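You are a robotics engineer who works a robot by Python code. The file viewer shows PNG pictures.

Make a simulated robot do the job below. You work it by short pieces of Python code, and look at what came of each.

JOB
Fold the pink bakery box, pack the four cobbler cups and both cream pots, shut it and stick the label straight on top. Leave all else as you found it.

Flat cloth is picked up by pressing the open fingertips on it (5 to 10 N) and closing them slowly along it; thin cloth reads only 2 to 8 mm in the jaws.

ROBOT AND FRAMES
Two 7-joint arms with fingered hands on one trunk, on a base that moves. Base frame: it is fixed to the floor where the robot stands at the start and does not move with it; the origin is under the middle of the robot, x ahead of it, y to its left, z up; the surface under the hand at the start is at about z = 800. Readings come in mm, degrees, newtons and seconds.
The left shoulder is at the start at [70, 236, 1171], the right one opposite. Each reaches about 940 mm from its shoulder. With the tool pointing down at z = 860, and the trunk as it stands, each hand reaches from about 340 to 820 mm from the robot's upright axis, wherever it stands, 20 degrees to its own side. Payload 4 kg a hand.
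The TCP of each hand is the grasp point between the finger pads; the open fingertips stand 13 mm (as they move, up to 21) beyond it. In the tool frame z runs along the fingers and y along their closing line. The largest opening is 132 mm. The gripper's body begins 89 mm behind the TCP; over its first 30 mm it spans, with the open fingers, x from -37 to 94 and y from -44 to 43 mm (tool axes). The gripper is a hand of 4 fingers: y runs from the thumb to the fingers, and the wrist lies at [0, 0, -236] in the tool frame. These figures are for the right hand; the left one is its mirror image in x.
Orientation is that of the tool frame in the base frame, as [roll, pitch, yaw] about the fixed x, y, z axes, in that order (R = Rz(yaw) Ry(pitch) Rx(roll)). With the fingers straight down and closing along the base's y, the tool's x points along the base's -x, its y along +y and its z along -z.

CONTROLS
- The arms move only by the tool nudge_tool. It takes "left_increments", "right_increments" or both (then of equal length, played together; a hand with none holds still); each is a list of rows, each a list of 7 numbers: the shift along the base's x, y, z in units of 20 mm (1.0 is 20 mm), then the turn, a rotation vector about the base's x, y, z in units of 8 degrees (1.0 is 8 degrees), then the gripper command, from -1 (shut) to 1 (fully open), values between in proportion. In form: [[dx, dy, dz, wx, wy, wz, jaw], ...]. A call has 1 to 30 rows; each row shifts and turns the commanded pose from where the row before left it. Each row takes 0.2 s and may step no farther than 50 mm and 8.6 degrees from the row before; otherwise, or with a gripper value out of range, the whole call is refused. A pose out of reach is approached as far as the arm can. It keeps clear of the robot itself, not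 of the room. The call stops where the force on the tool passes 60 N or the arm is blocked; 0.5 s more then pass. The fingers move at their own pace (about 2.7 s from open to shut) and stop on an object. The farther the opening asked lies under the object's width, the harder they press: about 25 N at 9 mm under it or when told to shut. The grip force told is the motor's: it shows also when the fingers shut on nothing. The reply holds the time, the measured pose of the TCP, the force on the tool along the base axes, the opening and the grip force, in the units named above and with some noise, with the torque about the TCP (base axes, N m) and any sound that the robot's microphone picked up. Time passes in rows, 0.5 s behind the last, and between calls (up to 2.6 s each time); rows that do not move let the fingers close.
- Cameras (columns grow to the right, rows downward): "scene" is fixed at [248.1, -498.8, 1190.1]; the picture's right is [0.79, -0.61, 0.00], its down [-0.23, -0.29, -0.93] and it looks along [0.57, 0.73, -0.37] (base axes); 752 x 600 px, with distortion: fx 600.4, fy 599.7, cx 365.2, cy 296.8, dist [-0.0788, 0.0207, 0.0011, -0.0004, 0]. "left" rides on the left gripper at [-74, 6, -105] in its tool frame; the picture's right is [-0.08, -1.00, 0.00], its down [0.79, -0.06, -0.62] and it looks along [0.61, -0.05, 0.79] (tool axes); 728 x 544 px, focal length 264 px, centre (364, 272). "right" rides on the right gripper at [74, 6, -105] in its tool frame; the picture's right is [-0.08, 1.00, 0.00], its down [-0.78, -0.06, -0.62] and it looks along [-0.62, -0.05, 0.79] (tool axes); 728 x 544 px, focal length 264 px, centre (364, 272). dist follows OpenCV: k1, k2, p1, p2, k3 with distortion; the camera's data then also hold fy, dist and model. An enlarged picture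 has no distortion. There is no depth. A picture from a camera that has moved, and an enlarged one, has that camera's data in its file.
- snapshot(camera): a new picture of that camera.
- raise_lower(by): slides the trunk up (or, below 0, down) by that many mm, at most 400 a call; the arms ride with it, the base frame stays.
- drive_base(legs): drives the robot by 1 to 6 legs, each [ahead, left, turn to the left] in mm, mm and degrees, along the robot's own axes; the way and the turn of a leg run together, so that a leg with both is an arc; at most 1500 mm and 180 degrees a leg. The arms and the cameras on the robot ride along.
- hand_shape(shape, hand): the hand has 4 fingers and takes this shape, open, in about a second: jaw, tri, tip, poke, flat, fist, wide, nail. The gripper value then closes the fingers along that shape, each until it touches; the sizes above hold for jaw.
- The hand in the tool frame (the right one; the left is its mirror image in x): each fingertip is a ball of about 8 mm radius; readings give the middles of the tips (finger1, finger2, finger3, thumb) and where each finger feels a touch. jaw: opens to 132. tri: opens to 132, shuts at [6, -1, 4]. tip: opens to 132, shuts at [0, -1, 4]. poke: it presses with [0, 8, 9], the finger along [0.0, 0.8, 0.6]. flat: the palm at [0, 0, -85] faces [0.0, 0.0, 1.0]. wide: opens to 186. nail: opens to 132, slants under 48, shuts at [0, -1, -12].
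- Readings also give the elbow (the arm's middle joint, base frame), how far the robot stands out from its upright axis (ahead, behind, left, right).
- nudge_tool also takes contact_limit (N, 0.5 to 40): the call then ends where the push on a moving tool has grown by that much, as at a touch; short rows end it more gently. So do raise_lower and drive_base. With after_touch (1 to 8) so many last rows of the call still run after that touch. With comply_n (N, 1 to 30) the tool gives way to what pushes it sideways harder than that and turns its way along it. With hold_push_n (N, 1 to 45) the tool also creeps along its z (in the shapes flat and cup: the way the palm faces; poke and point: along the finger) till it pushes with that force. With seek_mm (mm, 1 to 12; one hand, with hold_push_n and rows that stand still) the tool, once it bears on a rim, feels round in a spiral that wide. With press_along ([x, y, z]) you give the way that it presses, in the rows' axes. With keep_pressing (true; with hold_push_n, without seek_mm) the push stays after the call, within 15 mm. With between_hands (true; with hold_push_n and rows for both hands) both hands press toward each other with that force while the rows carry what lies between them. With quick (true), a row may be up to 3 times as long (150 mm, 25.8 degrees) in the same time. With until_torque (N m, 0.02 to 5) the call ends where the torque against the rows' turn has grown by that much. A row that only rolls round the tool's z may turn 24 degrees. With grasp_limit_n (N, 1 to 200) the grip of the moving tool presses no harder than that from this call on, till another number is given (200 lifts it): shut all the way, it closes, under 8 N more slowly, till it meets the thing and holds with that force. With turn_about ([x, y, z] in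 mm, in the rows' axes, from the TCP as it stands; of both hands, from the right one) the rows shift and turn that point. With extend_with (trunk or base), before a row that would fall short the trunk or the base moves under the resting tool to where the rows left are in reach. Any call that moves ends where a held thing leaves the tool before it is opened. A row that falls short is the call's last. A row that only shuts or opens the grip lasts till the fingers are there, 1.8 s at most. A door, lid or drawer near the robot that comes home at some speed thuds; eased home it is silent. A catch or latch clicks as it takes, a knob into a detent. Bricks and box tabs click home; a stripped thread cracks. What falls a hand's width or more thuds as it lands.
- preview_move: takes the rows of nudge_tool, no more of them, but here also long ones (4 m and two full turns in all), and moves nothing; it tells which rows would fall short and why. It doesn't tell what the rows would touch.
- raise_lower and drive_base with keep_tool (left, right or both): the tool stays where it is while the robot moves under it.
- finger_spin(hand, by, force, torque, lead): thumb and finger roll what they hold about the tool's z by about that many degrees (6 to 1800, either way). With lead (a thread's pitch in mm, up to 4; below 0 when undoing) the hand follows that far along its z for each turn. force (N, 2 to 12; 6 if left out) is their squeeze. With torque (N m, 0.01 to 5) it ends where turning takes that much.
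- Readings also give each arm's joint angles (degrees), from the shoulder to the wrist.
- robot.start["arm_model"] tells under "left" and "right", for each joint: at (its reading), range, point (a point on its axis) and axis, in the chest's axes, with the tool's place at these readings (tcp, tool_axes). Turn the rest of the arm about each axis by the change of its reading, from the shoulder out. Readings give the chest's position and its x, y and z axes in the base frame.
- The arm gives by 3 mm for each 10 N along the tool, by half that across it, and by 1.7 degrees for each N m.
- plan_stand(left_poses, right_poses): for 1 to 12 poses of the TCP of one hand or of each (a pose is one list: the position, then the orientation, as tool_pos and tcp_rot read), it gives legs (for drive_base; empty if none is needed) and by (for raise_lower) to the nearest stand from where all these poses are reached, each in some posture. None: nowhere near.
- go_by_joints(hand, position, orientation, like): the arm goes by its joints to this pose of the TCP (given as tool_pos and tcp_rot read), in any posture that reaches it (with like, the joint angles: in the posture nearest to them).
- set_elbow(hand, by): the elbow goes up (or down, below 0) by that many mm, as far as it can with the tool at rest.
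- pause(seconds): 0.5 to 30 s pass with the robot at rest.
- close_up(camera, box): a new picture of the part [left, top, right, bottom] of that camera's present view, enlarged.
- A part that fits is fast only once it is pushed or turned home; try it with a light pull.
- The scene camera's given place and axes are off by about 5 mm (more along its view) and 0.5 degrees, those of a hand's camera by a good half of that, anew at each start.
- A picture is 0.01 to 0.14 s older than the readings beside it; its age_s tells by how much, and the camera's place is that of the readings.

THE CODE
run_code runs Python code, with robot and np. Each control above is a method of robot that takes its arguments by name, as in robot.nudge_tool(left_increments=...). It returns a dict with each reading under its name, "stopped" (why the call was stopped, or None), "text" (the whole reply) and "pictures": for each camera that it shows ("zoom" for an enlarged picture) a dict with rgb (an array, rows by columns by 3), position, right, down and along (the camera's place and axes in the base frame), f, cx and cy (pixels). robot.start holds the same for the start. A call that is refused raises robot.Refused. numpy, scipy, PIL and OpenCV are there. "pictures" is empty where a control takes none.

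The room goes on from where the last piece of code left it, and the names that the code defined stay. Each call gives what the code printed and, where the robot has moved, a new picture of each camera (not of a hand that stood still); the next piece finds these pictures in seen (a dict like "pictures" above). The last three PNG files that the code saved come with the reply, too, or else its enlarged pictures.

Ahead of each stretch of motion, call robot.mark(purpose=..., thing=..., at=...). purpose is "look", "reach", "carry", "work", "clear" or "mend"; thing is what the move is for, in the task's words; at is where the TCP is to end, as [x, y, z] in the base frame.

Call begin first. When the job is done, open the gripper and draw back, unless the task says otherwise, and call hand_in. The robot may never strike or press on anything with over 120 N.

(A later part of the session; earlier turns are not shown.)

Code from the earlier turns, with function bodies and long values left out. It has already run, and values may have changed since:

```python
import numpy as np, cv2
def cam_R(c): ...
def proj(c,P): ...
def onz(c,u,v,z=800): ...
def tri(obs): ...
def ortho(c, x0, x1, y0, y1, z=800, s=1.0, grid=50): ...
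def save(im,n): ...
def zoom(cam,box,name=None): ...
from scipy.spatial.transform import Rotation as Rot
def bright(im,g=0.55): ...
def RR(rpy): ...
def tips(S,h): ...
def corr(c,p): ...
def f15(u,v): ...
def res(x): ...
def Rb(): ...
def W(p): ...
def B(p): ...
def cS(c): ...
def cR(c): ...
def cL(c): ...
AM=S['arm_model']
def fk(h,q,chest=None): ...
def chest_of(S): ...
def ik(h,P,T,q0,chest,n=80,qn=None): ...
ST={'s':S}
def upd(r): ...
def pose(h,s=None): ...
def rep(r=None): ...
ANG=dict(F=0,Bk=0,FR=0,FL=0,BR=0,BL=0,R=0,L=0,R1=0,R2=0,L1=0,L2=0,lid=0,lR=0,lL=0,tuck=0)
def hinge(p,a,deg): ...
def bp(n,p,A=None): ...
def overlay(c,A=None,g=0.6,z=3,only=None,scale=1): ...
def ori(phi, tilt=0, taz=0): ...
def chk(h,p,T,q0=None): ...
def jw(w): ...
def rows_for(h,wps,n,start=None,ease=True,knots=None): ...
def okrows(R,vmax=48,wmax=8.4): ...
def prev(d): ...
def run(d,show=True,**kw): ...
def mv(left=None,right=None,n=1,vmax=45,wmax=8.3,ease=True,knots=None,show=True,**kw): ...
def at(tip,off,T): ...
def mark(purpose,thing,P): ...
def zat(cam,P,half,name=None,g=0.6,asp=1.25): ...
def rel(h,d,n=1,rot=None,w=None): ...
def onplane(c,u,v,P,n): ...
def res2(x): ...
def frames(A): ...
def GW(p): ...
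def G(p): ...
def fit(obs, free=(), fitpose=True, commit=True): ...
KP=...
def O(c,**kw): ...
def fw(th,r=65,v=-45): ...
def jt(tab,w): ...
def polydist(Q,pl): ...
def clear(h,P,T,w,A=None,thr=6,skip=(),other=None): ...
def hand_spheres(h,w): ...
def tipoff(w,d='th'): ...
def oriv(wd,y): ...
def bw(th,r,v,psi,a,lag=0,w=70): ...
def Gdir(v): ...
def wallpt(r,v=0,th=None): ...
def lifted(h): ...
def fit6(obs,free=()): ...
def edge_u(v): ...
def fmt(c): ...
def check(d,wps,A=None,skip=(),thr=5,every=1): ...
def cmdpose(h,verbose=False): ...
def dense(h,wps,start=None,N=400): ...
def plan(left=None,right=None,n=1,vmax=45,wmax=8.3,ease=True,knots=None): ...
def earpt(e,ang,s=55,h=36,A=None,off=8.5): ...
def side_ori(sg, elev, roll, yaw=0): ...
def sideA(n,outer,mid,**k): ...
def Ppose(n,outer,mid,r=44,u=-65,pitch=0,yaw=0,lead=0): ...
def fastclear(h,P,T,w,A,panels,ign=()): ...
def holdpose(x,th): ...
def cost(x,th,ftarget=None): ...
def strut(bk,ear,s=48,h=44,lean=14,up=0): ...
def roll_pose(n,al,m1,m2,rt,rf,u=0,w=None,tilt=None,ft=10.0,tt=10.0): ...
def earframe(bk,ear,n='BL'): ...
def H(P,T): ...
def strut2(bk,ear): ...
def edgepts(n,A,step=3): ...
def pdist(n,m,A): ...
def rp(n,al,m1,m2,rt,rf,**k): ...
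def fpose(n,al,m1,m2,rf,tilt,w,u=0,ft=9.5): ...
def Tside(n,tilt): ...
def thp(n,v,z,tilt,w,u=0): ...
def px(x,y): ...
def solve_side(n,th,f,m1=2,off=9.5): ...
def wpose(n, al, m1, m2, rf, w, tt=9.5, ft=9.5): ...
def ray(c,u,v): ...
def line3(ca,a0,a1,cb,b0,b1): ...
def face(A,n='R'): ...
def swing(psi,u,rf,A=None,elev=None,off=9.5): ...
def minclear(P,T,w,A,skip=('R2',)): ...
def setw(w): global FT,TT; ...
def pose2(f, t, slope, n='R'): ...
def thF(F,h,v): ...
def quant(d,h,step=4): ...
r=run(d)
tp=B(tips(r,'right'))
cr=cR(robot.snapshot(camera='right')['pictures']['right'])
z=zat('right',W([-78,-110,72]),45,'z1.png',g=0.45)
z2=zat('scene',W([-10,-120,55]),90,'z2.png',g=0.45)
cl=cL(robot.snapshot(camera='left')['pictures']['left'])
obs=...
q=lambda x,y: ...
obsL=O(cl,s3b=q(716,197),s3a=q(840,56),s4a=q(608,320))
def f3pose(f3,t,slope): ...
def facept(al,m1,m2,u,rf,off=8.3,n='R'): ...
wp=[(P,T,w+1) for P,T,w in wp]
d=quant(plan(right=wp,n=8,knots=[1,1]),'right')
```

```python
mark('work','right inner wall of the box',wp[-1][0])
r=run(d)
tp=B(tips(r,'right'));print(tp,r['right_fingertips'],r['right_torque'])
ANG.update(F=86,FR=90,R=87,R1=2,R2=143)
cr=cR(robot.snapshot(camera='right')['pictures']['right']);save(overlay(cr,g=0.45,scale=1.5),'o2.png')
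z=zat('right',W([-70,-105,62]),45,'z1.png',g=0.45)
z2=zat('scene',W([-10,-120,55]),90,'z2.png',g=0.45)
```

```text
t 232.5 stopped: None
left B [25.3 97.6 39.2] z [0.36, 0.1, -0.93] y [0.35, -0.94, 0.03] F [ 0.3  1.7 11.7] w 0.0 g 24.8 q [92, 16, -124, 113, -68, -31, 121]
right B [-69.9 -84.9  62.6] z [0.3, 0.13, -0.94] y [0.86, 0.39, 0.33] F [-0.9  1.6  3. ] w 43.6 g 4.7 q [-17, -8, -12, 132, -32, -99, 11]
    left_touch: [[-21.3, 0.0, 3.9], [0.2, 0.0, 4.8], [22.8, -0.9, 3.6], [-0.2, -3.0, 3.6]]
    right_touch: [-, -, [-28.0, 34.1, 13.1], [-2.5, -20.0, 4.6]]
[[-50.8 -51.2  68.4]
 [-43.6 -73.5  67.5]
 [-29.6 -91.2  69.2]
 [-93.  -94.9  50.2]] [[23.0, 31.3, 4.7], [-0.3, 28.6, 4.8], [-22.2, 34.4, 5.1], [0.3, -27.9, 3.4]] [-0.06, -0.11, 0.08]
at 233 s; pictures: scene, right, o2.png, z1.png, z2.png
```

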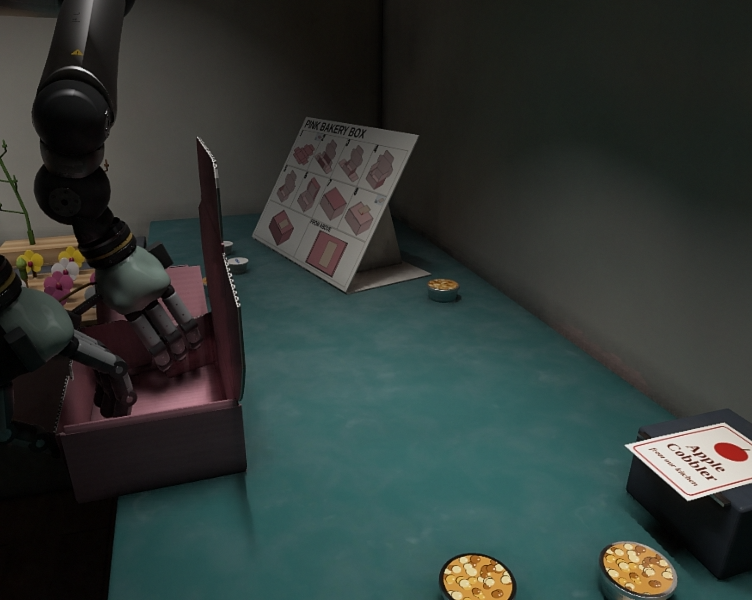

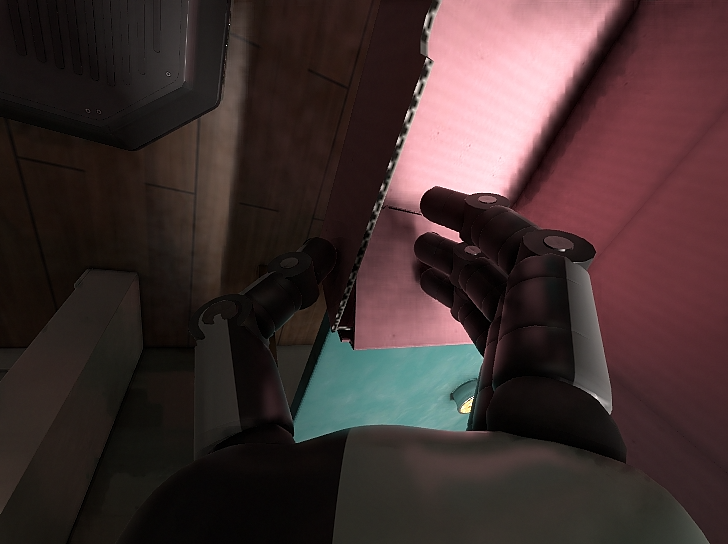

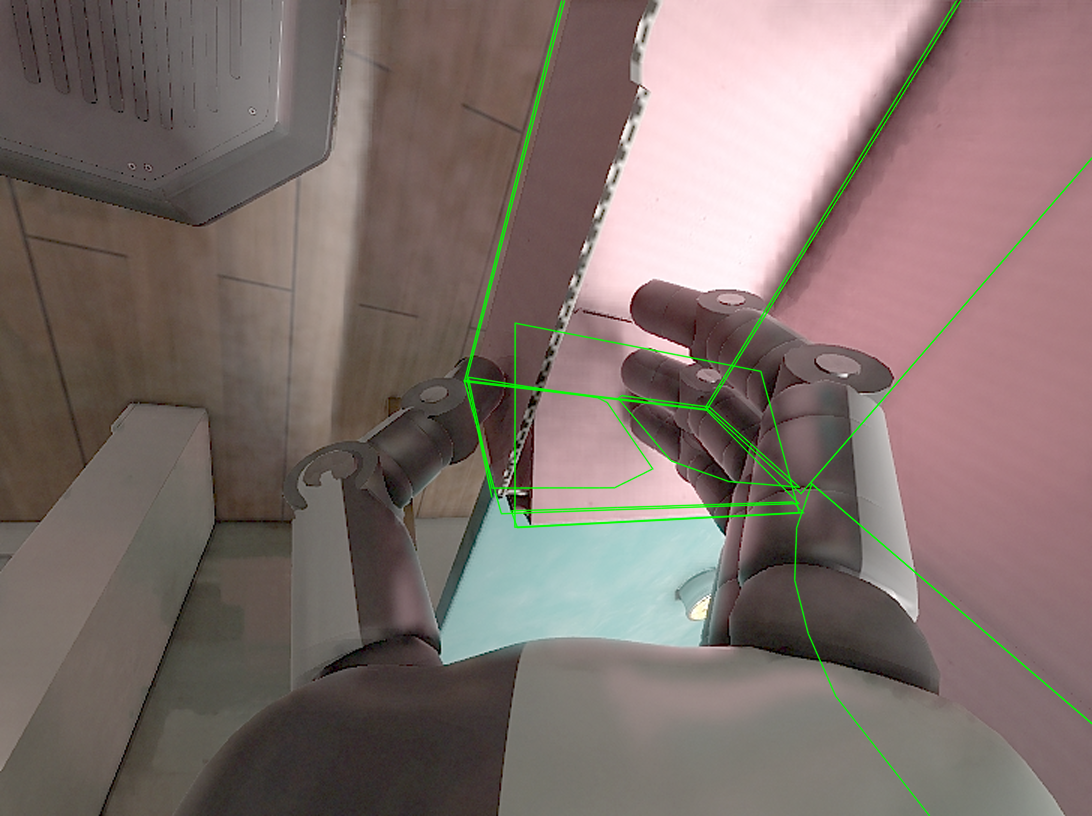

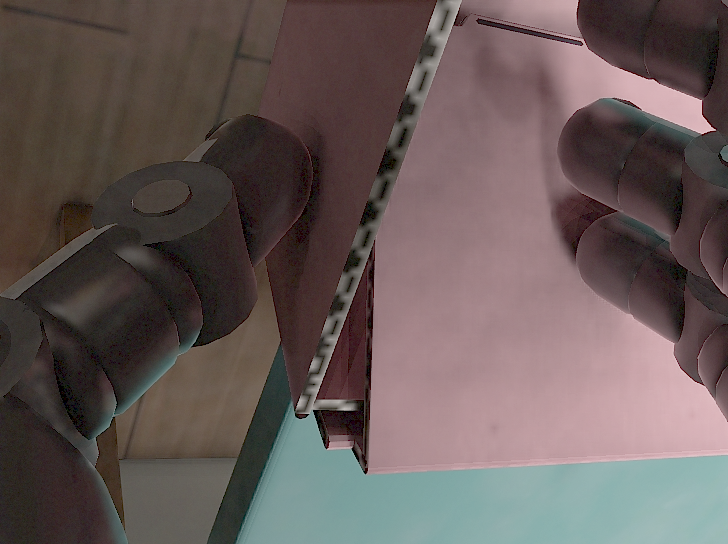

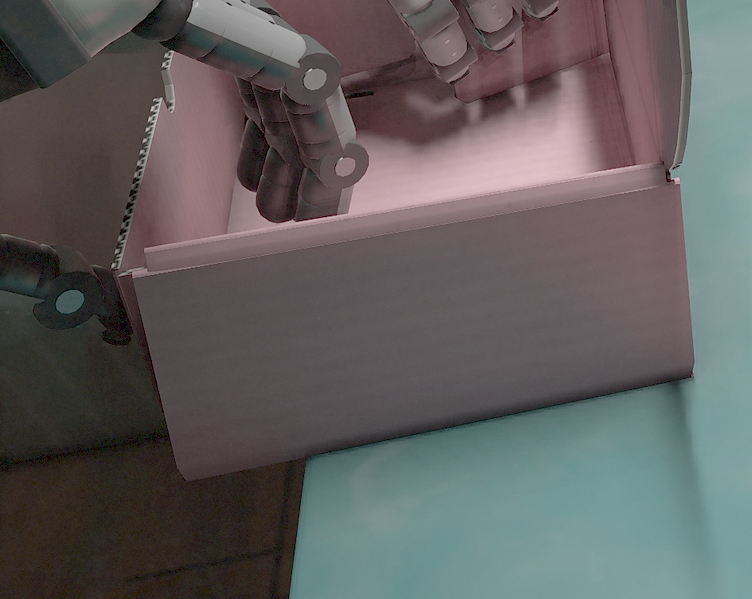

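```python
cl=cL(robot.snapshot(camera='left')['pictures']['left'])
zl=cL(zoom('left',[380,10,600,230]));save(bright(zl['rgb'],0.5),'z3.png')
obs=[(z,'F',(-156.6,-120,0),298,414),(z,'R2',(-76.1,-207,0),366,473),(z,'R',(-80,-201,0),327,449),(z,'R2',(-58,-282.6,0),464,25),
(z2,'F',(-156.6,-120,0),113,268),(z2,'R',(-80,-201,0),133,277),(z2,'R',(80,-201,0),680,183),(z2,'R',(-80,-122.4,0),182,476),(z2,'R',(80,-122.4,0),693,373)]
ANG.update(R1=0)
fit(obs,free=('R','R2','F'),fitpose=True,commit=False)
print(G(np.array(ST['s']['right_elbow'])),G(np.array(ST['s']['left_elbow'])))
```

```text
centre(table frame) [-201.3  -21.3] yaw -18.8 {'R': 86.2, 'R2': 136.8, 'F': 86.8} res [2.5 1.  1.4 1.1 0.9 0.2 0.4 0.9 1.3]
[-655.8 -219.1  151.1] [-248.2  269.6  485. ]
at 233 s; pictures: z3.png
```

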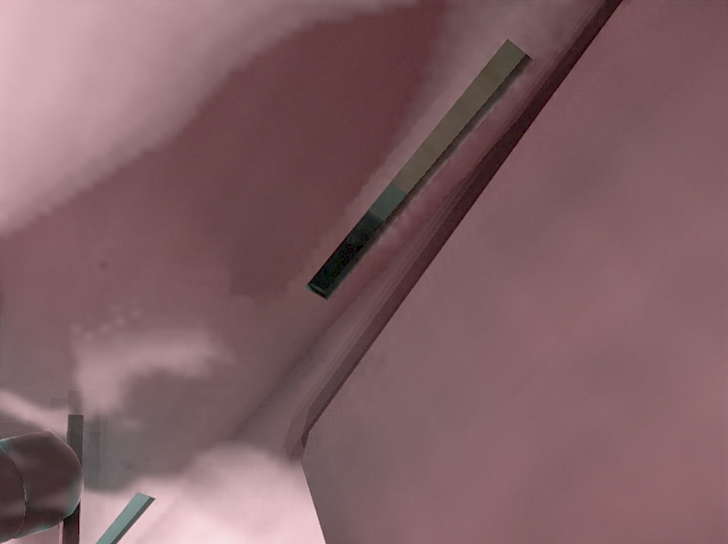

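```python
zq=obs;obsL=[(zl,*KP['s3b'],327,299),(zl,*KP['s3a'],531,56),(zl,*KP['s4a'],156,498)]
fit(obs+obsL,free=('R','R2','F'),fitpose=True,commit=True)
tp=B(tips(ST['s'],'right'));print(tp,B(cmdpose('right',True)[0]));print(solve_side('R',np.array([0,-135.5,50]),tp[2],m1=0))
def ypose(f3,beta,el,w,which=-23):
    b,e=np.radians(beta),np.radians(el)
    y=np.array([np.cos(b)*np.cos(e),np.sin(b)*np.cos(e),np.sin(e)]);x=np.array([-np.sin(b),np.cos(b),0]);T=Rb()@np.c_[x,y,np.cross(x,y)]
    return W(f3)-T@(tipoff(w,'f')+[which,0,0]),T,w
A=dict(ANG,R=87,R1=0,R2=146,F=85)
wp=[]
for u,v,zz,beta,el,w in [(-31,-95,65,28,15,56),(-27,-97,63,42,12,57),(-24,-97,62,56,11,57),(-18,-97,61,74,11,44),(-12,-97.5,59,90,11,21)]:
    p=ypose([u,v,zz],beta,el,w);wp.append(p)
    print(B(p[0]),'thumb',B(p[0]+p[1]@tipoff(w)),fmt(clear('right',*p,A,thr=8,other=('left',*pose('left'),0))))
kn=[2.5,2,2,2.5,3.5]
d=quant(plan(right=wp,n=14,knots=kn),'right');print([round((x[6]+1)*66) for x in d['right_increments']]);prev(d)
for (P,T),row in zip(rows_for('right',wp,len(d['right_increments']),knots=kn)[1],d['right_increments']):
    w=(row[6]+1)*66;print(B(P+T@(tipoff(w,'f')+[-23,0,0])),B(P+T@tipoff(w)),minclear(P,T,w,A))
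```

```text
centre(table frame) [-202.4  -25. ] yaw -18.2 {'R': 89.0, 'R2': 133.5, 'F': 87.5} res [1.3 0.9 1.6 1.3 2.9 0.3 0.9 3.5 2.3 1.3 2.2 1.7]
right cmd-meas [ 1.  -4.2 -1.8] rot extra [-0.1  0.3 -0.2] rot model [ 0.1  0.2 -0.1]
[[-52.8 -50.2  68.4]
 [-45.9 -72.6  67.5]
 [-32.2 -90.5  69.2]
 [-95.6 -93.3  50.2]] [-71.3 -87.8  60.8]
al 86 rt 49 mid 132 abs 218 rf 40
[-73.7 -91.7  60.7] thumb [-105.2 -108.4   47. ] {'R2': [(2.3, 'f3tip'), (5.9, 'f3dist')]}
[ -69.7 -104.5   60.5] thumb [ -97.1 -129.2   48.6] {'F': [(6.1, 'thtip')], 'FR': [(7.8, 'thtip')], 'R2': [(-0.5, 'f3tip'), (3.3, 'f3dist')]}
[ -63.7 -114.7   60.2] thumb [ -84.4 -145.4   48.9] {'R2': [(-1.1, 'f3tip'), (2.9, 'f3dist')]}
[ -48.5 -119.9   60.4] thumb [ -56.9 -149.4   50.3] {'R2': [(-1.7, 'f3tip'), (2.7, 'f3dist'), (3.4, 'f2tip')]}
[ -35.  -116.6   60.5] thumb [ -35.  -136.    52.6] {'FR': [(6.7, 'thtip')], 'R': [(0.7, 'thtip'), (4.5, 'thdist')], 'R2': [(-3.3, 'f1tip'), (-3.3, 'f2tip'), (-3.3, 'f3tip')]}
[41, 50, 56, 56, 56, 56, 56, 52, 45, 45, 33, 24, 21, 21]
14 rows: right hand would fall short: row 11, 12, 13 (row 11: joint 6 at its end (1 is at the shoulder); short by 4.0 mm and 4.0 degrees; another posture of the arm reaches the last pose; with extend_with the robot looks for a place from which the rows are in reach)
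right fingertips at the last pose, as now bent (base frame): [[337.0, 46.0, 861.0], [358.0, 37.0, 861.0], [382.0, 35.0, 862.0], [341.0, -15.0, 852.0]]
[-36.8 -97.5  65. ] [-97.5 -99.1  47.5] (3.1, 'F', np.str_('thtip'))
[-33.4 -95.4  65.6] [-102.6 -102.8   46.7] (8.3, 'F', np.str_('thtip'))
[-31.1 -94.7  65.3] [-105.2 -107.3   46.8] (10.9, 'F', np.str_('thtip'))
[-30.  -94.8  64.3] [-103.  -114.9   47.7] (8.6, 'F', np.str_('thtip'))
[-27.8 -97.   63.2] [ -98.1 -126.2   48.5] (5.3, 'F', np.str_('thtip'))
[-26.3 -97.8  62.5] [ -92.6 -135.5   48.8] (7.0, 'R', np.str_('thtip'))
[-24.7 -97.8  62. ] [ -86.  -143.4   48.9] (9.4, 'R', np.str_('thtip'))
[-23.  -97.8  61.6] [ -76.1 -147.3   49.4] (11.9, 'FR', np.str_('f3tip'))
[-20.1 -98.8  61. ] [ -64.1 -148.3   50.2] (10.9, 'FR', np.str_('f3tip'))
[-17.1 -95.8  61.1] [ -55.1 -150.1   50.2] (13.9, 'FR', np.str_('f3tip'))
[-15.6 -99.1  60.1] [ -47.1 -144.6   51.4] (9.4, 'R', np.str_('thtip'))
[ -13.8 -100.4   59.3] [ -40.8 -139.9   52.3] (4.6, 'R', np.str_('thtip'))
[-12.5 -99.2  59. ] [ -36.7 -137.    52.6] (1.7, 'R', np.str_('thtip'))
[-12.  -97.5  59. ] [ -35.  -136.    52.6] (0.7, 'R', np.str_('thtip'))
at 233 s; pictures: scene
```

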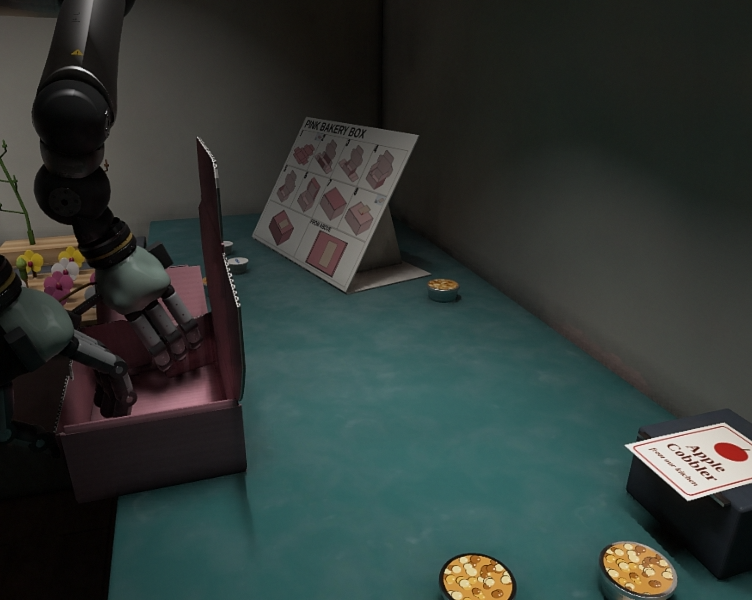

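```python
def selfmotion(h,P,T,q0,sign=1,n=60,step=4):
    ch=chest_of(ST['s']);q=np.array(q0,float);rg=np.array(AM[h]['range']);out=[];prevn=None
    for i in range(n):
        for _ in range(3):
            p,t,ax,pt=fk(h,q,ch);e=np.r_[(P-p)/300,Rot.from_matrix(T@t.T).as_rotvec()];J=np.vstack([np.cross(ax,p-pt).T/300,ax.T]);q+=np.degrees(np.linalg.pinv(J)@e)
        p,t,ax,pt=fk(h,q,ch);out.append((q.round(),G(pt[3]).round(),np.minimum(q-rg[:,0],rg[:,1]-q).min().round()))
        nv=np.linalg.svd(J)[2][-1]
        if prevn is None:
            if (fk(h,q+nv,ch)[3][3][2]-pt[3][2])*sign<0: nv=-nv
        elif nv@prevn<0: nv=-nv
        prevn=nv;q=q+nv*step
    return out
P,T=pose('right')
for o in selfmotion('right',P,T,ST['s']['right_joint angles'],n=70)[::5]: print(o)
```

```text
(array([-17.,  -8., -12., 131., -31., -99.,  11.]), array([-655., -221.,  153.]), np.float64(13.0))
(array([ -17.,  -16.,   -5.,  131.,  -47., -101.,   17.]), array([-654., -177.,  163.]), np.float64(7.0))
(array([ -16.,  -25.,    2.,  130.,  -63., -102.,   22.]), array([-644., -131.,  178.]), np.float64(-2.0))
(array([ -14.,  -34.,   10.,  129.,  -78., -105.,   25.]), array([-627.,  -87.,  200.]), np.float64(-11.0))
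(array([ -10.,  -43.,   20.,  128.,  -92., -108.,   28.]), array([-604.,  -47.,  228.]), np.float64(-20.0))
(array([  -4.,  -51.,   31.,  127., -104., -111.,   29.]), array([-576.,  -15.,  259.]), np.float64(-28.0))
(array([   5.,  -58.,   44.,  126., -113., -115.,   28.]), array([-548.,    7.,  289.]), np.float64(-35.0))
(array([  16.,  -62.,   59.,  125., -121., -117.,   27.]), array([-523.,   19.,  315.]), np.float64(-39.0))
(array([  27.,  -65.,   74.,  125., -127., -119.,   26.]), array([-500.,   26.,  338.]), np.float64(-43.0))
(array([  39.,  -66.,   89.,  124., -132., -121.,   25.]), array([-479.,   28.,  357.]), np.float64(-48.0))
(array([  51.,  -65.,  104.,  124., -137., -123.,   23.]), array([-458.,   28.,  376.]), np.float64(-53.0))
(array([  63.,  -63.,  119.,  123., -142., -125.,   21.]), array([-435.,   24.,  395.]), np.float64(-58.0))
(array([  74.,  -60.,  134.,  123., -148., -126.,   19.]), array([-408.,   15.,  416.]), np.float64(-64.0))
(array([  83.,  -54.,  148.,  122., -155., -128.,   15.]), array([-376.,   -3.,  438.]), np.float64(-71.0))
at 233 s; pictures: none, as the robot has not moved
```

```python
for o in selfmotion('right',P,T,ST['s']['right_joint angles'],sign=-1,n=70)[::5]: print(o)
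print()
P2,T2,_=wp[-1]
q2=ik('right',P2,T2,[50,40,-70,110,-60,0,40],chest_of(ST['s']))[0];print(q2)
for o in selfmotion('right',P2,T2,q2,sign=-1,n=70)[::6]: print(o)
```

```text
(array([-17.,  -8., -12., 131., -31., -99.,  11.]), array([-655., -221.,  153.]), np.float64(13.0))
(array([-15.,  -0., -19., 132., -15., -99.,   5.]), array([-648., -263.,  147.]), np.float64(12.0))
(array([-12.,   7., -26., 132.,   1., -99.,  -1.]), array([-633., -301.,  146.]), np.float64(12.0))
(array([ -8.,  13., -34., 132.,  17., -99.,  -6.]), array([-611., -335.,  148.]), np.float64(12.0))
(array([ -3.,  18., -42., 131.,  32., -99., -12.]), array([-581., -364.,  153.]), np.float64(13.0))
(array([   3.,   23.,  -51.,  131.,   47., -101.,  -17.]), array([-547., -388.,  163.]), np.float64(13.0))
(array([  11.,   27.,  -61.,  130.,   62., -102.,  -22.]), array([-508., -405.,  177.]), np.float64(13.0))
(array([  20.,   29.,  -71.,  129.,   75., -104.,  -25.]), array([-467., -417.,  196.]), np.float64(9.0))
(array([  30.,   30.,  -82.,  128.,   88., -107.,  -28.]), array([-426., -423.,  219.]), np.float64(-4.0))
(array([  40.,   30.,  -94.,  127.,  100., -110.,  -29.]), array([-384., -422.,  248.]), np.float64(-16.0))
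(array([  51.,   28., -106.,  126.,  111., -114.,  -29.]), array([-344., -413.,  282.]), np.float64(-27.0))
(array([  61.,   25., -119.,  125.,  122., -117.,  -28.]), array([-308., -395.,  319.]), np.float64(-38.0))
(array([  70.,   19., -131.,  124.,  132., -121.,  -25.]), array([-277., -365.,  360.]), np.float64(-48.0))
(array([  79.,   11., -142.,  123.,  143., -125.,  -21.]), array([-254., -323.,  399.]), np.float64(-59.0))

[  82.3   38.1 -104.   113.7  -64.6   -9.    68.7]
(array([  82.,   38., -104.,  114.,  -65.,   -9.,   69.]), array([-298., -465.,  445.]), np.float64(19.0))
(array([ 70.,  39., -88., 112., -76., -14.,  65.]), array([-314., -469.,  393.]), np.float64(8.0))
(array([ 58.,  37., -71., 111., -87., -19.,  63.]), array([-332., -461.,  343.]), np.float64(-3.0))
(array([ 47.,  33., -56., 109., -98., -26.,  61.]), array([-351., -441.,  294.]), np.float64(-14.0))
(array([  38.,   26.,  -41.,  107., -111.,  -33.,   61.]), array([-371., -406.,  251.]), np.float64(-27.0))
(array([  31.,   16.,  -28.,  104., -126.,  -41.,   63.]), array([-387., -358.,  218.]), np.float64(-42.0))
(array([  28.,    6.,  -18.,  102., -142.,  -48.,   69.]), array([-397., -303.,  200.]), np.float64(-58.0))
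(array([  27.,   -3.,   -9.,   99., -159.,  -53.,   79.]), array([-403., -251.,  196.]), np.float64(-75.0))
(array([  26.,  -11.,   -3.,   98., -177.,  -55.,   91.]), array([-407., -204.,  200.]), np.float64(-93.0))
(array([  26.,  -20.,    4.,   99., -194.,  -54.,  103.]), array([-414., -159.,  211.]), np.float64(-110.0))
(array([  27.,  -29.,   11.,  101., -212.,  -50.,  114.]), array([-422., -113.,  230.]), np.float64(-128.0))
(array([  29.,  -38.,   22.,  103., -228.,  -44.,  121.]), array([-427.,  -68.,  261.]), np.float64(-144.0))
at 233 s; pictures: none, as the robot has not moved
```

```python
def Tbel(beta,el,lam):
    b,e=np.radians(beta),np.radians(el)
    y=np.array([np.cos(b)*np.cos(e),np.sin(b)*np.cos(e),np.sin(e)]);x=np.array([-np.sin(b),np.cos(b),0])
    return Rb()@np.c_[x,y,np.cross(x,y)]@Rot.from_euler('y',-lam,degrees=True).as_matrix()
def onface(T,w,u2,rf,A,off=8.3,n='R'):
    # place the hand so that its deepest fingertip touches the inner wall at rf, with f2 at u2
    sg=1 if n=='L' else -1
    M=frames(A)[n+'2'];Tb=Rb().T@T;F=[Tb@(tipoff(w,'f')+[x,0,0]) for x in(23,0,-23)]
    dep=[f@M[:3,2] for f in F];k=int(np.argmax(dep))
    p=bp(n+'2',[0,sg*(206.5+rf),-off],A)-F[k];p[0]=u2-F[1][0]
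    return W(p),T,w
print((Rb().T@Tbel(90,10,20)).round(2))
wp=[];AA=[]
for u2,rf,m2,beta,el,lam,w in [(-43,37,137,28,17,0,56),(-42,36,140,42,15,8,57),(-42,36,142,56,14,15,57),(-35,37,144,72,13,21,44),(-28,40,146,84,11,24,21)]:
    A=dict(ANG,R=88.5,R1=0,R2=m2,F=85);p=onface(Tbel(beta,el,lam),w,u2,rf,A);wp.append(p)
    print(B(p[0]),(Rb().T@p[1][:,2]).round(2),'thumb',B(p[0]+p[1]@tipoff(w)),fmt(clear('right',*p,A,thr=8,other=('left',*pose('left'),0))))
kn=[2.5,2,2,2.5,3.5]
d=quant(plan(right=wp,n=14,knots=kn),'right');print([round((x[6]+1)*66) for x in d['right_increments']]);prev(d)
A=dict(ANG,R=88.5,R1=0,R2=142,F=85);M=frames(A)['R2']
for (P,T),row in zip(rows_for('right',wp,len(d['right_increments']),knots=kn)[1],d['right_increments']):
    w=(row[6]+1)*66;F3=np.array([(B(P+T@(tipoff(w,'f')+[x,0,0]))-M[:3,3])@M[:3,:3] for x in(23,0,-23)])
    print((-F3[:,2]-8.3).round(1),(-F3[:,1]-206.5).round(0),B(P+T@tipoff(w)),minclear(P,T,w,A))
Tf=Tbel(90,0,22);Pf=W([-28,-118.5,45])
d2=plan(right=wp+[(Pf,Tf,0)],n=19,knots=kn+[4]);prev(d2)
```

```text
[[-0.9  0.   0.3]
 [ 0.1  1.   0.2]
 [-0.3  0.2 -0.9]]
[-74.7 -87.8  61.5] [ 0.3  0.1 -1. ] thumb [-105.8 -104.3   46.6] {'R2': [(-0.0, 'f3tip'), (4.0, 'f3dist')]}
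[-69.7 -99.4  58.5] [ 0.3  0.1 -1. ] thumb [ -96.2 -124.    44.7] {'F': [(2.9, 'thtip'), (5.8, 'thdist')], 'FR': [(5.3, 'thtip')], 'R': [(7.8, 'thtip')], 'R2': [(-0.0, 'f3tip'), (4.3, 'f3dist')]}
[ -63.6 -109.7   55.3] [ 0.3  0.1 -0.9] thumb [ -83.1 -140.4   42.2] {'R': [(7.1, 'thtip')], 'R2': [(0.0, 'f3tip'), (4.4, 'f3dist'), (6.8, 'f2tip')]}
[ -46.1 -113.7   53. ] [ 0.4  0.1 -0.9] thumb [ -54.2 -143.    42.2] {'R2': [(0.0, 'f3tip'), (1.8, 'f2tip'), (3.5, 'f1tip')]}
[ -32.  -115.6   69.8] [ 0.4  0.1 -0.9] thumb [ -32.5 -135.1   62.3] {'FR': [(5.8, 'thtip')], 'R': [(0.9, 'thtip'), (4.5, 'thdist')], 'R2': [(0.0, 'f1tip'), (2.1, 'f2tip'), (4.2, 'f3tip')]}
[41, 50, 56, 56, 56, 56, 56, 52, 45, 45, 33, 24, 21, 21]
14 rows: every row is in reach
right fingertips at the last pose, as now bent (base frame): [[349.0, 47.0, 862.0], [366.0, 35.0, 871.0], [387.0, 30.0, 881.0], [343.0, -15.0, 862.0]]
[29.8 13.6 -2.6] [60. 47. 33.] [-97.7 -99.   47.6] (3.4, 'F', np.str_('thtip'))
[32.6 16.6  0.6] [61. 47. 34.] [-103.2 -101.7   46.7] (8.9, 'F', np.str_('thtip'))
[34.4 18.7  3. ] [62. 49. 36.] [-105.9 -104.    46.4] (11.6, 'F', np.str_('thtip'))
[32.5 18.3  4. ] [63. 50. 36.] [-103.1 -109.8   46.2] (8.9, 'F', np.str_('thtip'))
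[25.6 13.5  1.4] [62. 49. 36.] [ -97.4 -121.1   45.1] (3.3, 'F', np.str_('thtip'))
[19.8  9.9  0.1] [62. 49. 35.] [ -91.4 -130.5   43.7] (3.7, 'F', np.str_('thtip'))
[14.3  6.8 -0.6] [62. 49. 36.] [ -84.8 -138.6   42.5] (5.7, 'R', np.str_('thtip'))
[ 9.4  4.2 -1.1] [62. 49. 36.] [ -74.6 -141.6   42. ] (7.9, 'R', np.str_('thtip'))
[ 3.7  0.7 -2.3] [61. 49. 37.] [ -61.7 -141.8   42.1] (8.1, 'R', np.str_('thtip'))
[ 1.6  0.5 -0.5] [60. 49. 38.] [ -52.4 -143.9   42.3] (10.2, 'R', np.str_('thtip'))
[-3.5 -3.3 -3.2] [55. 44. 34.] [ -44.3 -139.5   46.4] (5.7, 'R', np.str_('thtip'))
[-5.4 -4.  -2.7] [49. 38. 28.] [ -37.9 -136.2   52.8] (2.3, 'R', np.str_('thtip'))
[-4.4 -2.1  0.2] [43. 33. 24.] [ -34. -135.   59.] (0.9, 'R', np.str_('thtip'))
[-2.8 -0.   2.7] [41. 31. 21.] [ -32.5 -135.1   62.3] (0.9, 'R', np.str_('thtip'))
19 rows: every row is in reach
right fingertips at the last pose, as now bent (base frame): [[346.0, 41.0, 831.0], [366.0, 32.0, 840.0], [388.0, 30.0, 849.0], [348.0, -21.0, 842.0]]
at 233 s; pictures: scene
```

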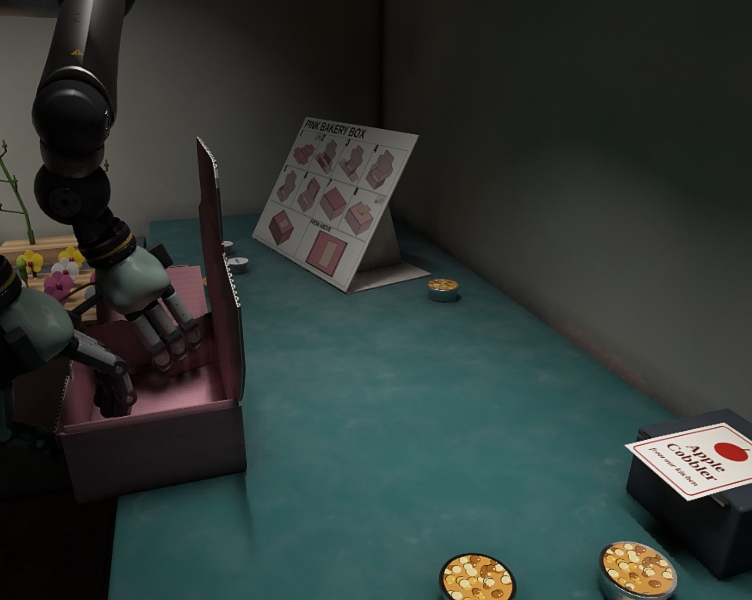

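```python
wp=[]
for u2,rf,m2,beta,el,lam,w in [(-44,37,140,28,17,0,57),(-44,36,142,42,14,8,58),(-43,36,143,56,12,15,58),(-35,38,146,72,10,21,46),(-28,53,154,84,3,24,27)]:
    A=dict(ANG,R=88.5,R1=0,R2=m2,F=85);p=onface(Tbel(beta,el,lam),w,u2,rf,A);wp.append(p)
    print(B(p[0]),'thumb',B(p[0]+p[1]@tipoff(w)),fmt(clear('right',*p,A,thr=6,other=('left',*pose('left'),0))))
kn=[2.5,2,2,2.5,3.5]
d=quant(plan(right=wp,n=15,knots=kn),'right');print([round((x[6]+1)*66) for x in d['right_increments']]);prev(d)
mark('work','right side wall of the box',wp[-1][0])
r=run(d)
tp=B(tips(r,'right'));print(tp,r['right_fingertips'],r['right_torque'])
ANG.update(F=85,FR=90,R=88.5,R1=2,R2=152)
cr=cR(robot.snapshot(camera='right')['pictures']['right']);save(overlay(cr,g=0.45,scale=1.5),'o2.png')
z=zat('right',W([-70,-112,62]),45,'z1.png',g=0.45)
z2=zat('scene',W([-10,-120,55]),90,'z2.png',g=0.45)
```

```text
[-76.2 -89.1  59.6] thumb [-107.6 -105.8   44.5] {'R2': [(0.0, 'f3tip'), (3.8, 'f3dist')]}
[ -72.1 -100.5   57.9] thumb [ -99.1 -125.6   44.7] {'R2': [(0.0, 'f3tip'), (4.2, 'f3dist')]}
[ -65.  -110.7   55.9] thumb [ -85.  -142.2   44. ] {'R2': [(-0.0, 'f3tip'), (4.4, 'f3dist')]}
[ -46.5 -115.3   52.5] thumb [ -54.9 -146.1   43.1] {'R2': [(0.0, 'f3tip'), (1.8, 'f2tip'), (3.6, 'f1tip')]}
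[ -32.3 -115.    56.8] thumb [ -33.2 -138.3   51.9] {'R': [(4.4, 'thtip')], 'R2': [(0.0, 'f1tip'), (1.9, 'f2tip'), (3.9, 'f3tip')]}
[41, 50, 57, 57, 57, 57, 57, 57, 51, 46, 46, 36, 27, 27, 27]
15 rows: every row is in reach
right fingertips at the last pose, as now bent (base frame): [[348.0, 47.0, 845.0], [366.0, 36.0, 854.0], [387.0, 31.0, 863.0], [343.0, -15.0, 853.0]]
t 236.3 stopped: None
left B [25.3 97.5 39.1] z [0.36, 0.1, -0.93] y [0.34, -0.94, 0.03] F [ 0.2  0.1 11.1] w 0.0 g 25.2 q [92, 16, -124, 113, -68, -31, 121]
right B [ -31.8 -112.4   56.4] z [0.41, 0.01, -0.91] y [0.1, 0.99, 0.05] F [0.  3.5 0.9] w 36.7 g 5.8 q [-9, 6, -18, 128, -36, -95, -33]
    left_touch: [[-21.0, 0.0, 3.8], [-0.4, -0.2, 5.2], [22.7, -1.3, 4.1], [0.0, -3.0, 3.3]]
    right_touch: [[23.2, 23.6, 9.2], [1.3, 19.7, 8.7], -, -]
[[ -47.5  -79.1   44.5]
 [ -27.2  -86.6   53.4]
 [  -6.9  -88.4   63.7]
 [ -33.1 -136.    53.7]] [[22.9, 30.9, 4.6], [0.0, 25.9, 4.8], [-22.8, 26.8, 3.7], [-0.4, -23.7, 1.8]] [0.07, 0.02, -0.04]
at 236 s; pictures: scene, right, o2.png, z1.png, z2.png
```

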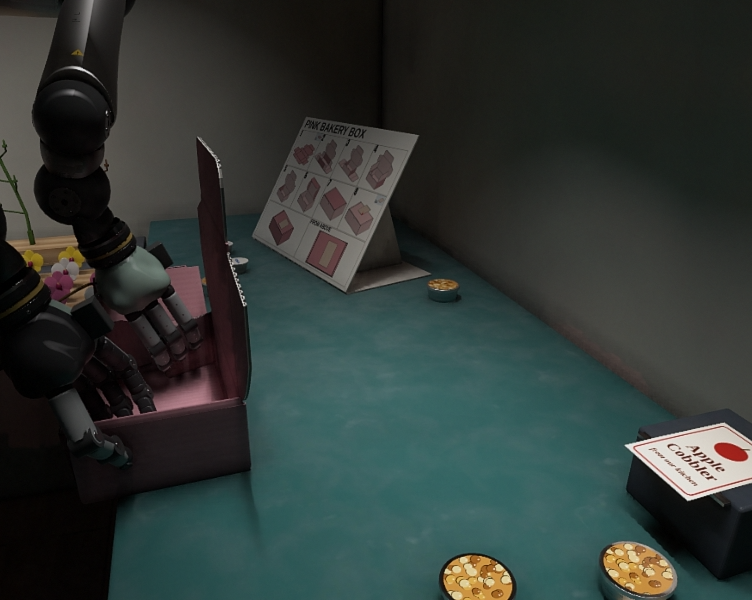

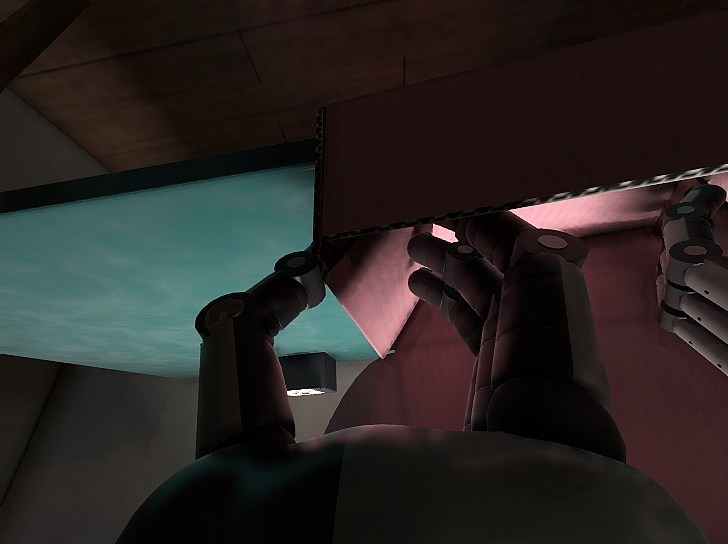

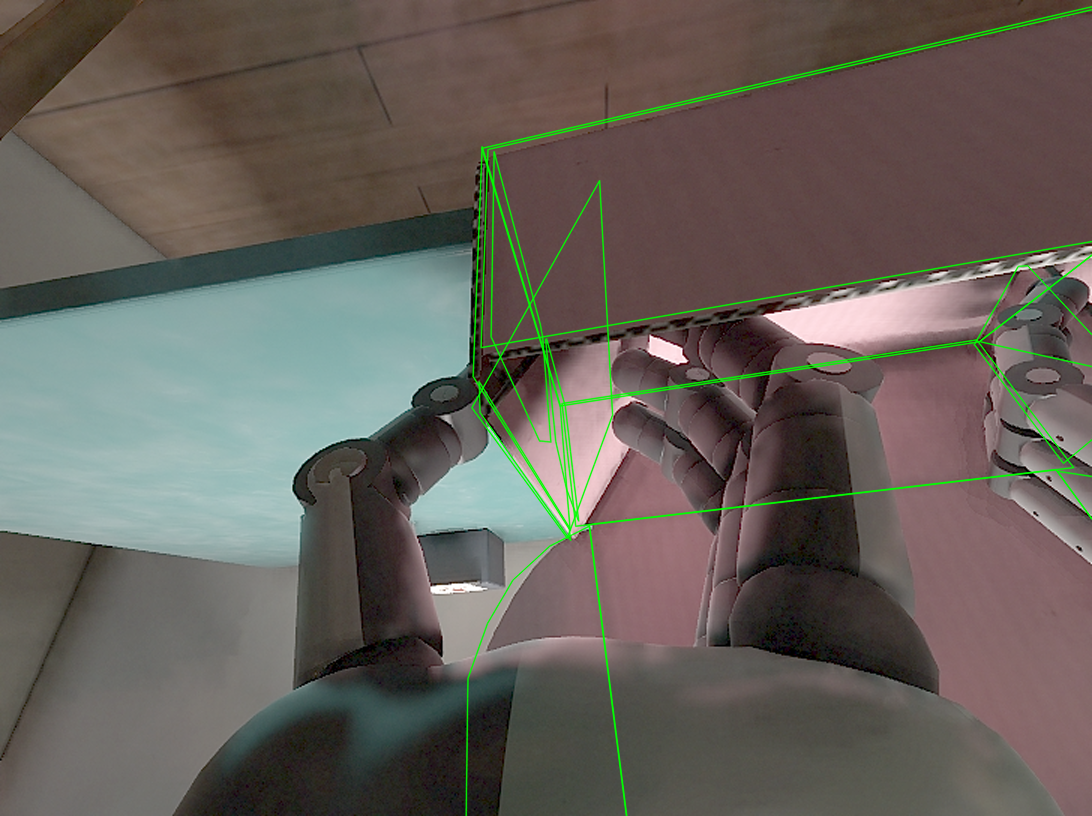

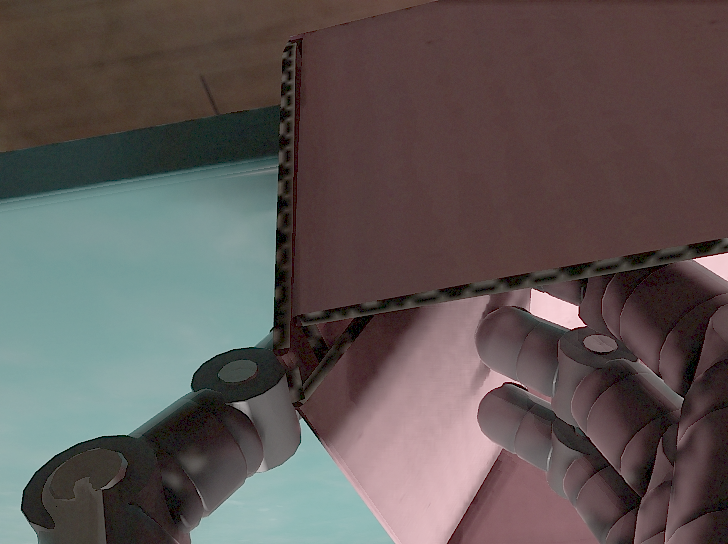

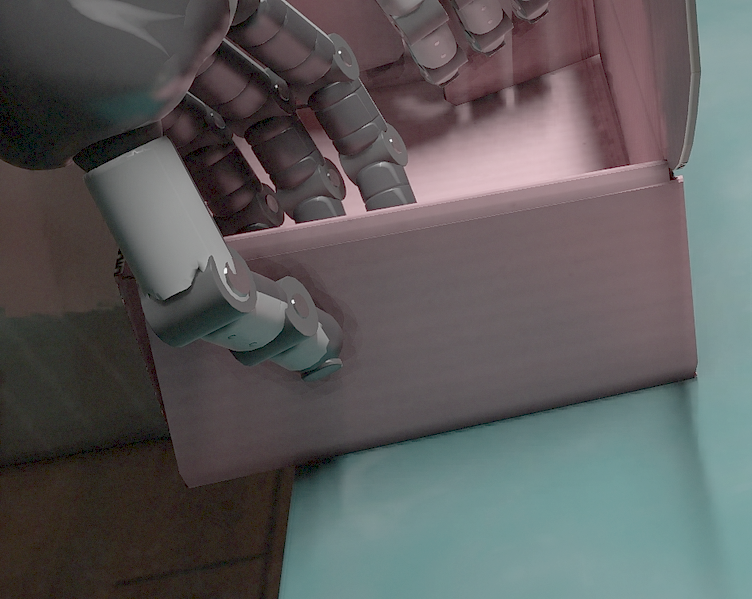

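```python
cl=cL(robot.snapshot(camera='left')['pictures']['left'])
obs=[(z,'F',(-156.6,-120,0),300,316),(z,'R2',(-76.1,-207,0),300,405),(z,'R',(-80,-201,0),274,348),(z,'R',(-80,-122.4,0),283,42),(cr,'R2',(76.1,-207,0),383,357),
(z2,'R',(80,-201,0),683,181),(z2,'R',(-80,-122.4,0),184,483),(z2,'R',(80,-122.4,0),696,373)]
ANG.update(R1=0,R2=145)
fit(obs+obsL,free=('R','F'),fitpose=True,commit=True)
print(B(tips(ST['s'],'right')),B(cmdpose('right',True)[0]))
save(overlay(cl,g=0.45,scale=1.5),'o3.png')
wp=[(W([-30,-117.5,48]),Tbel(89,0,24),0)]
d=plan(right=wp,n=4)
for row in d['right_increments']: row[6]=-1.0
prev(d)
```

```text
centre(table frame) [-200.8  -24.3] yaw -17.4 {'R': 88.9, 'F': 87.2} res [1.1 0.5 2.2 1.1 2.9 0.9 2.2 1.2 1.4 2.  2.5]
right cmd-meas [-0.6 -2.7  0.2] rot extra [-0.3 -0.   0.2] rot model [-0.1 -0.   0.1]
[[ -50.2  -78.9   44.5]
 [ -30.   -86.8   53.4]
 [  -9.7  -88.8   63.7]
 [ -36.6 -136.    53.7]] [ -35.5 -115.2   56.6]
4 rows: every row is in reach
right fingertips at the last pose, as now bent (base frame): [[348.0, 40.0, 834.0], [367.0, 30.0, 843.0], [387.0, 24.0, 854.0], [350.0, -16.0, 846.0]]
at 236 s; pictures: scene, o3.png
```

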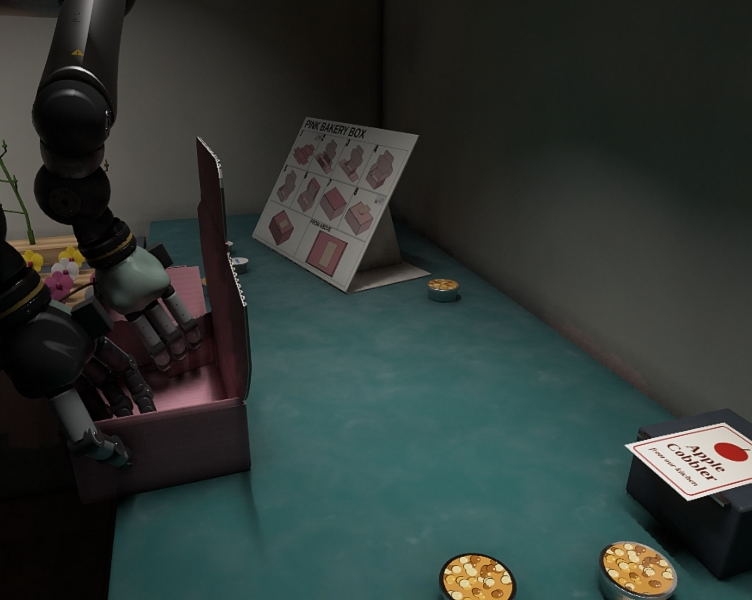

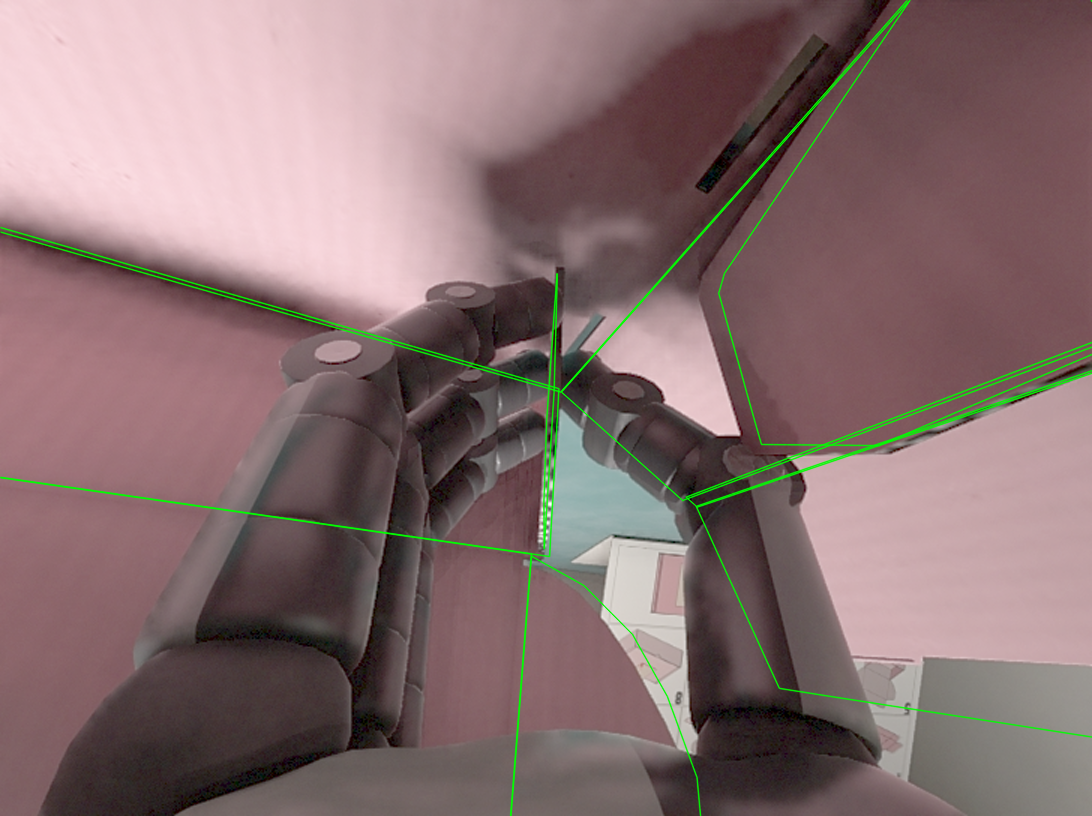

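```python
wp=[(W([-24,-118,47]),Tbel(89,0,24),0)]
print(fmt(clear('right',*wp[0][:2],9,dict(ANG,R=90,R1=70,R2=110),thr=8)))
d=plan(right=wp,n=5)
d['right_increments']+=rel('right',[0,0,0],3)
for row in d['right_increments']: row[6]=-1.0
mark('work','right inner wall of the box',wp[-1][0])
r=run(d,grasp_limit_n=200)
print(r['text'].split('chest axes')[1][60:])
tp=B(tips(r,'right'));print(tp,r['right_fingertips'],r['right_torque'])
z=zat('right',W([-70,-115,62]),35,'z1.png',g=0.45)
z2=zat('scene',W([-10,-120,55]),90,'z2.png',g=0.45)
```

```text
{'F': [(7.9, 'f1prox')], 'FR': [(3.2, 'thtip'), (4.2, 'f2tip'), (4.5, 'f1tip')], 'BR': [(5.1, 'f3tip')], 'R': [(-0.1, 'thtip'), (3.5, 'thdist'), (7.1, 'f3tip')], 'R2': [(-0.0, 'f3tip'), (0.4, 'f2tip'), (0.7, 'f1tip')]}
t 238.5 stopped: None
left B [24.9 96.5 39. ] z [0.37, 0.09, -0.93] y [0.33, -0.94, 0.03] F [-0.3  1.2 11.4] w 0.0 g 25.1 q [92, 16, -124, 113, -68, -31, 121]
right B [ -25.3 -117.2   48.4] z [0.4, 0.0, -0.91] y [0.02, 1.0, 0.01] F [-1.6 -0.1  3.3] w 26.1 g 12.8 q [-8, 6, -17, 126, -37, -94, -39]
    left_touch: [[-20.6, -0.4, 4.2], [-0.2, -0.1, 4.7], [22.6, -0.4, 3.8], [0.2, -3.0, 3.1]]
    right_touch: [[23.3, 17.9, 6.8], [0.8, 15.2, 6.3], -, [-0.4, -11.4, 2.2]]
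2, -0.0004, 1.0]]
[[ -44.   -93.6   34.7]
 [ -22.7  -96.8   44.1]
 [  -1.5  -98.5   54.2]
 [ -24.6 -136.6   46. ]] [[23.1, 23.1, 5.0], [-0.2, 20.4, 5.0], [-23.7, 19.2, 4.3], [0.0, -19.4, 2.4]] [0.09, 0.03, -0.07]
at 239 s; pictures: scene, right, z1.png, z2.png
```

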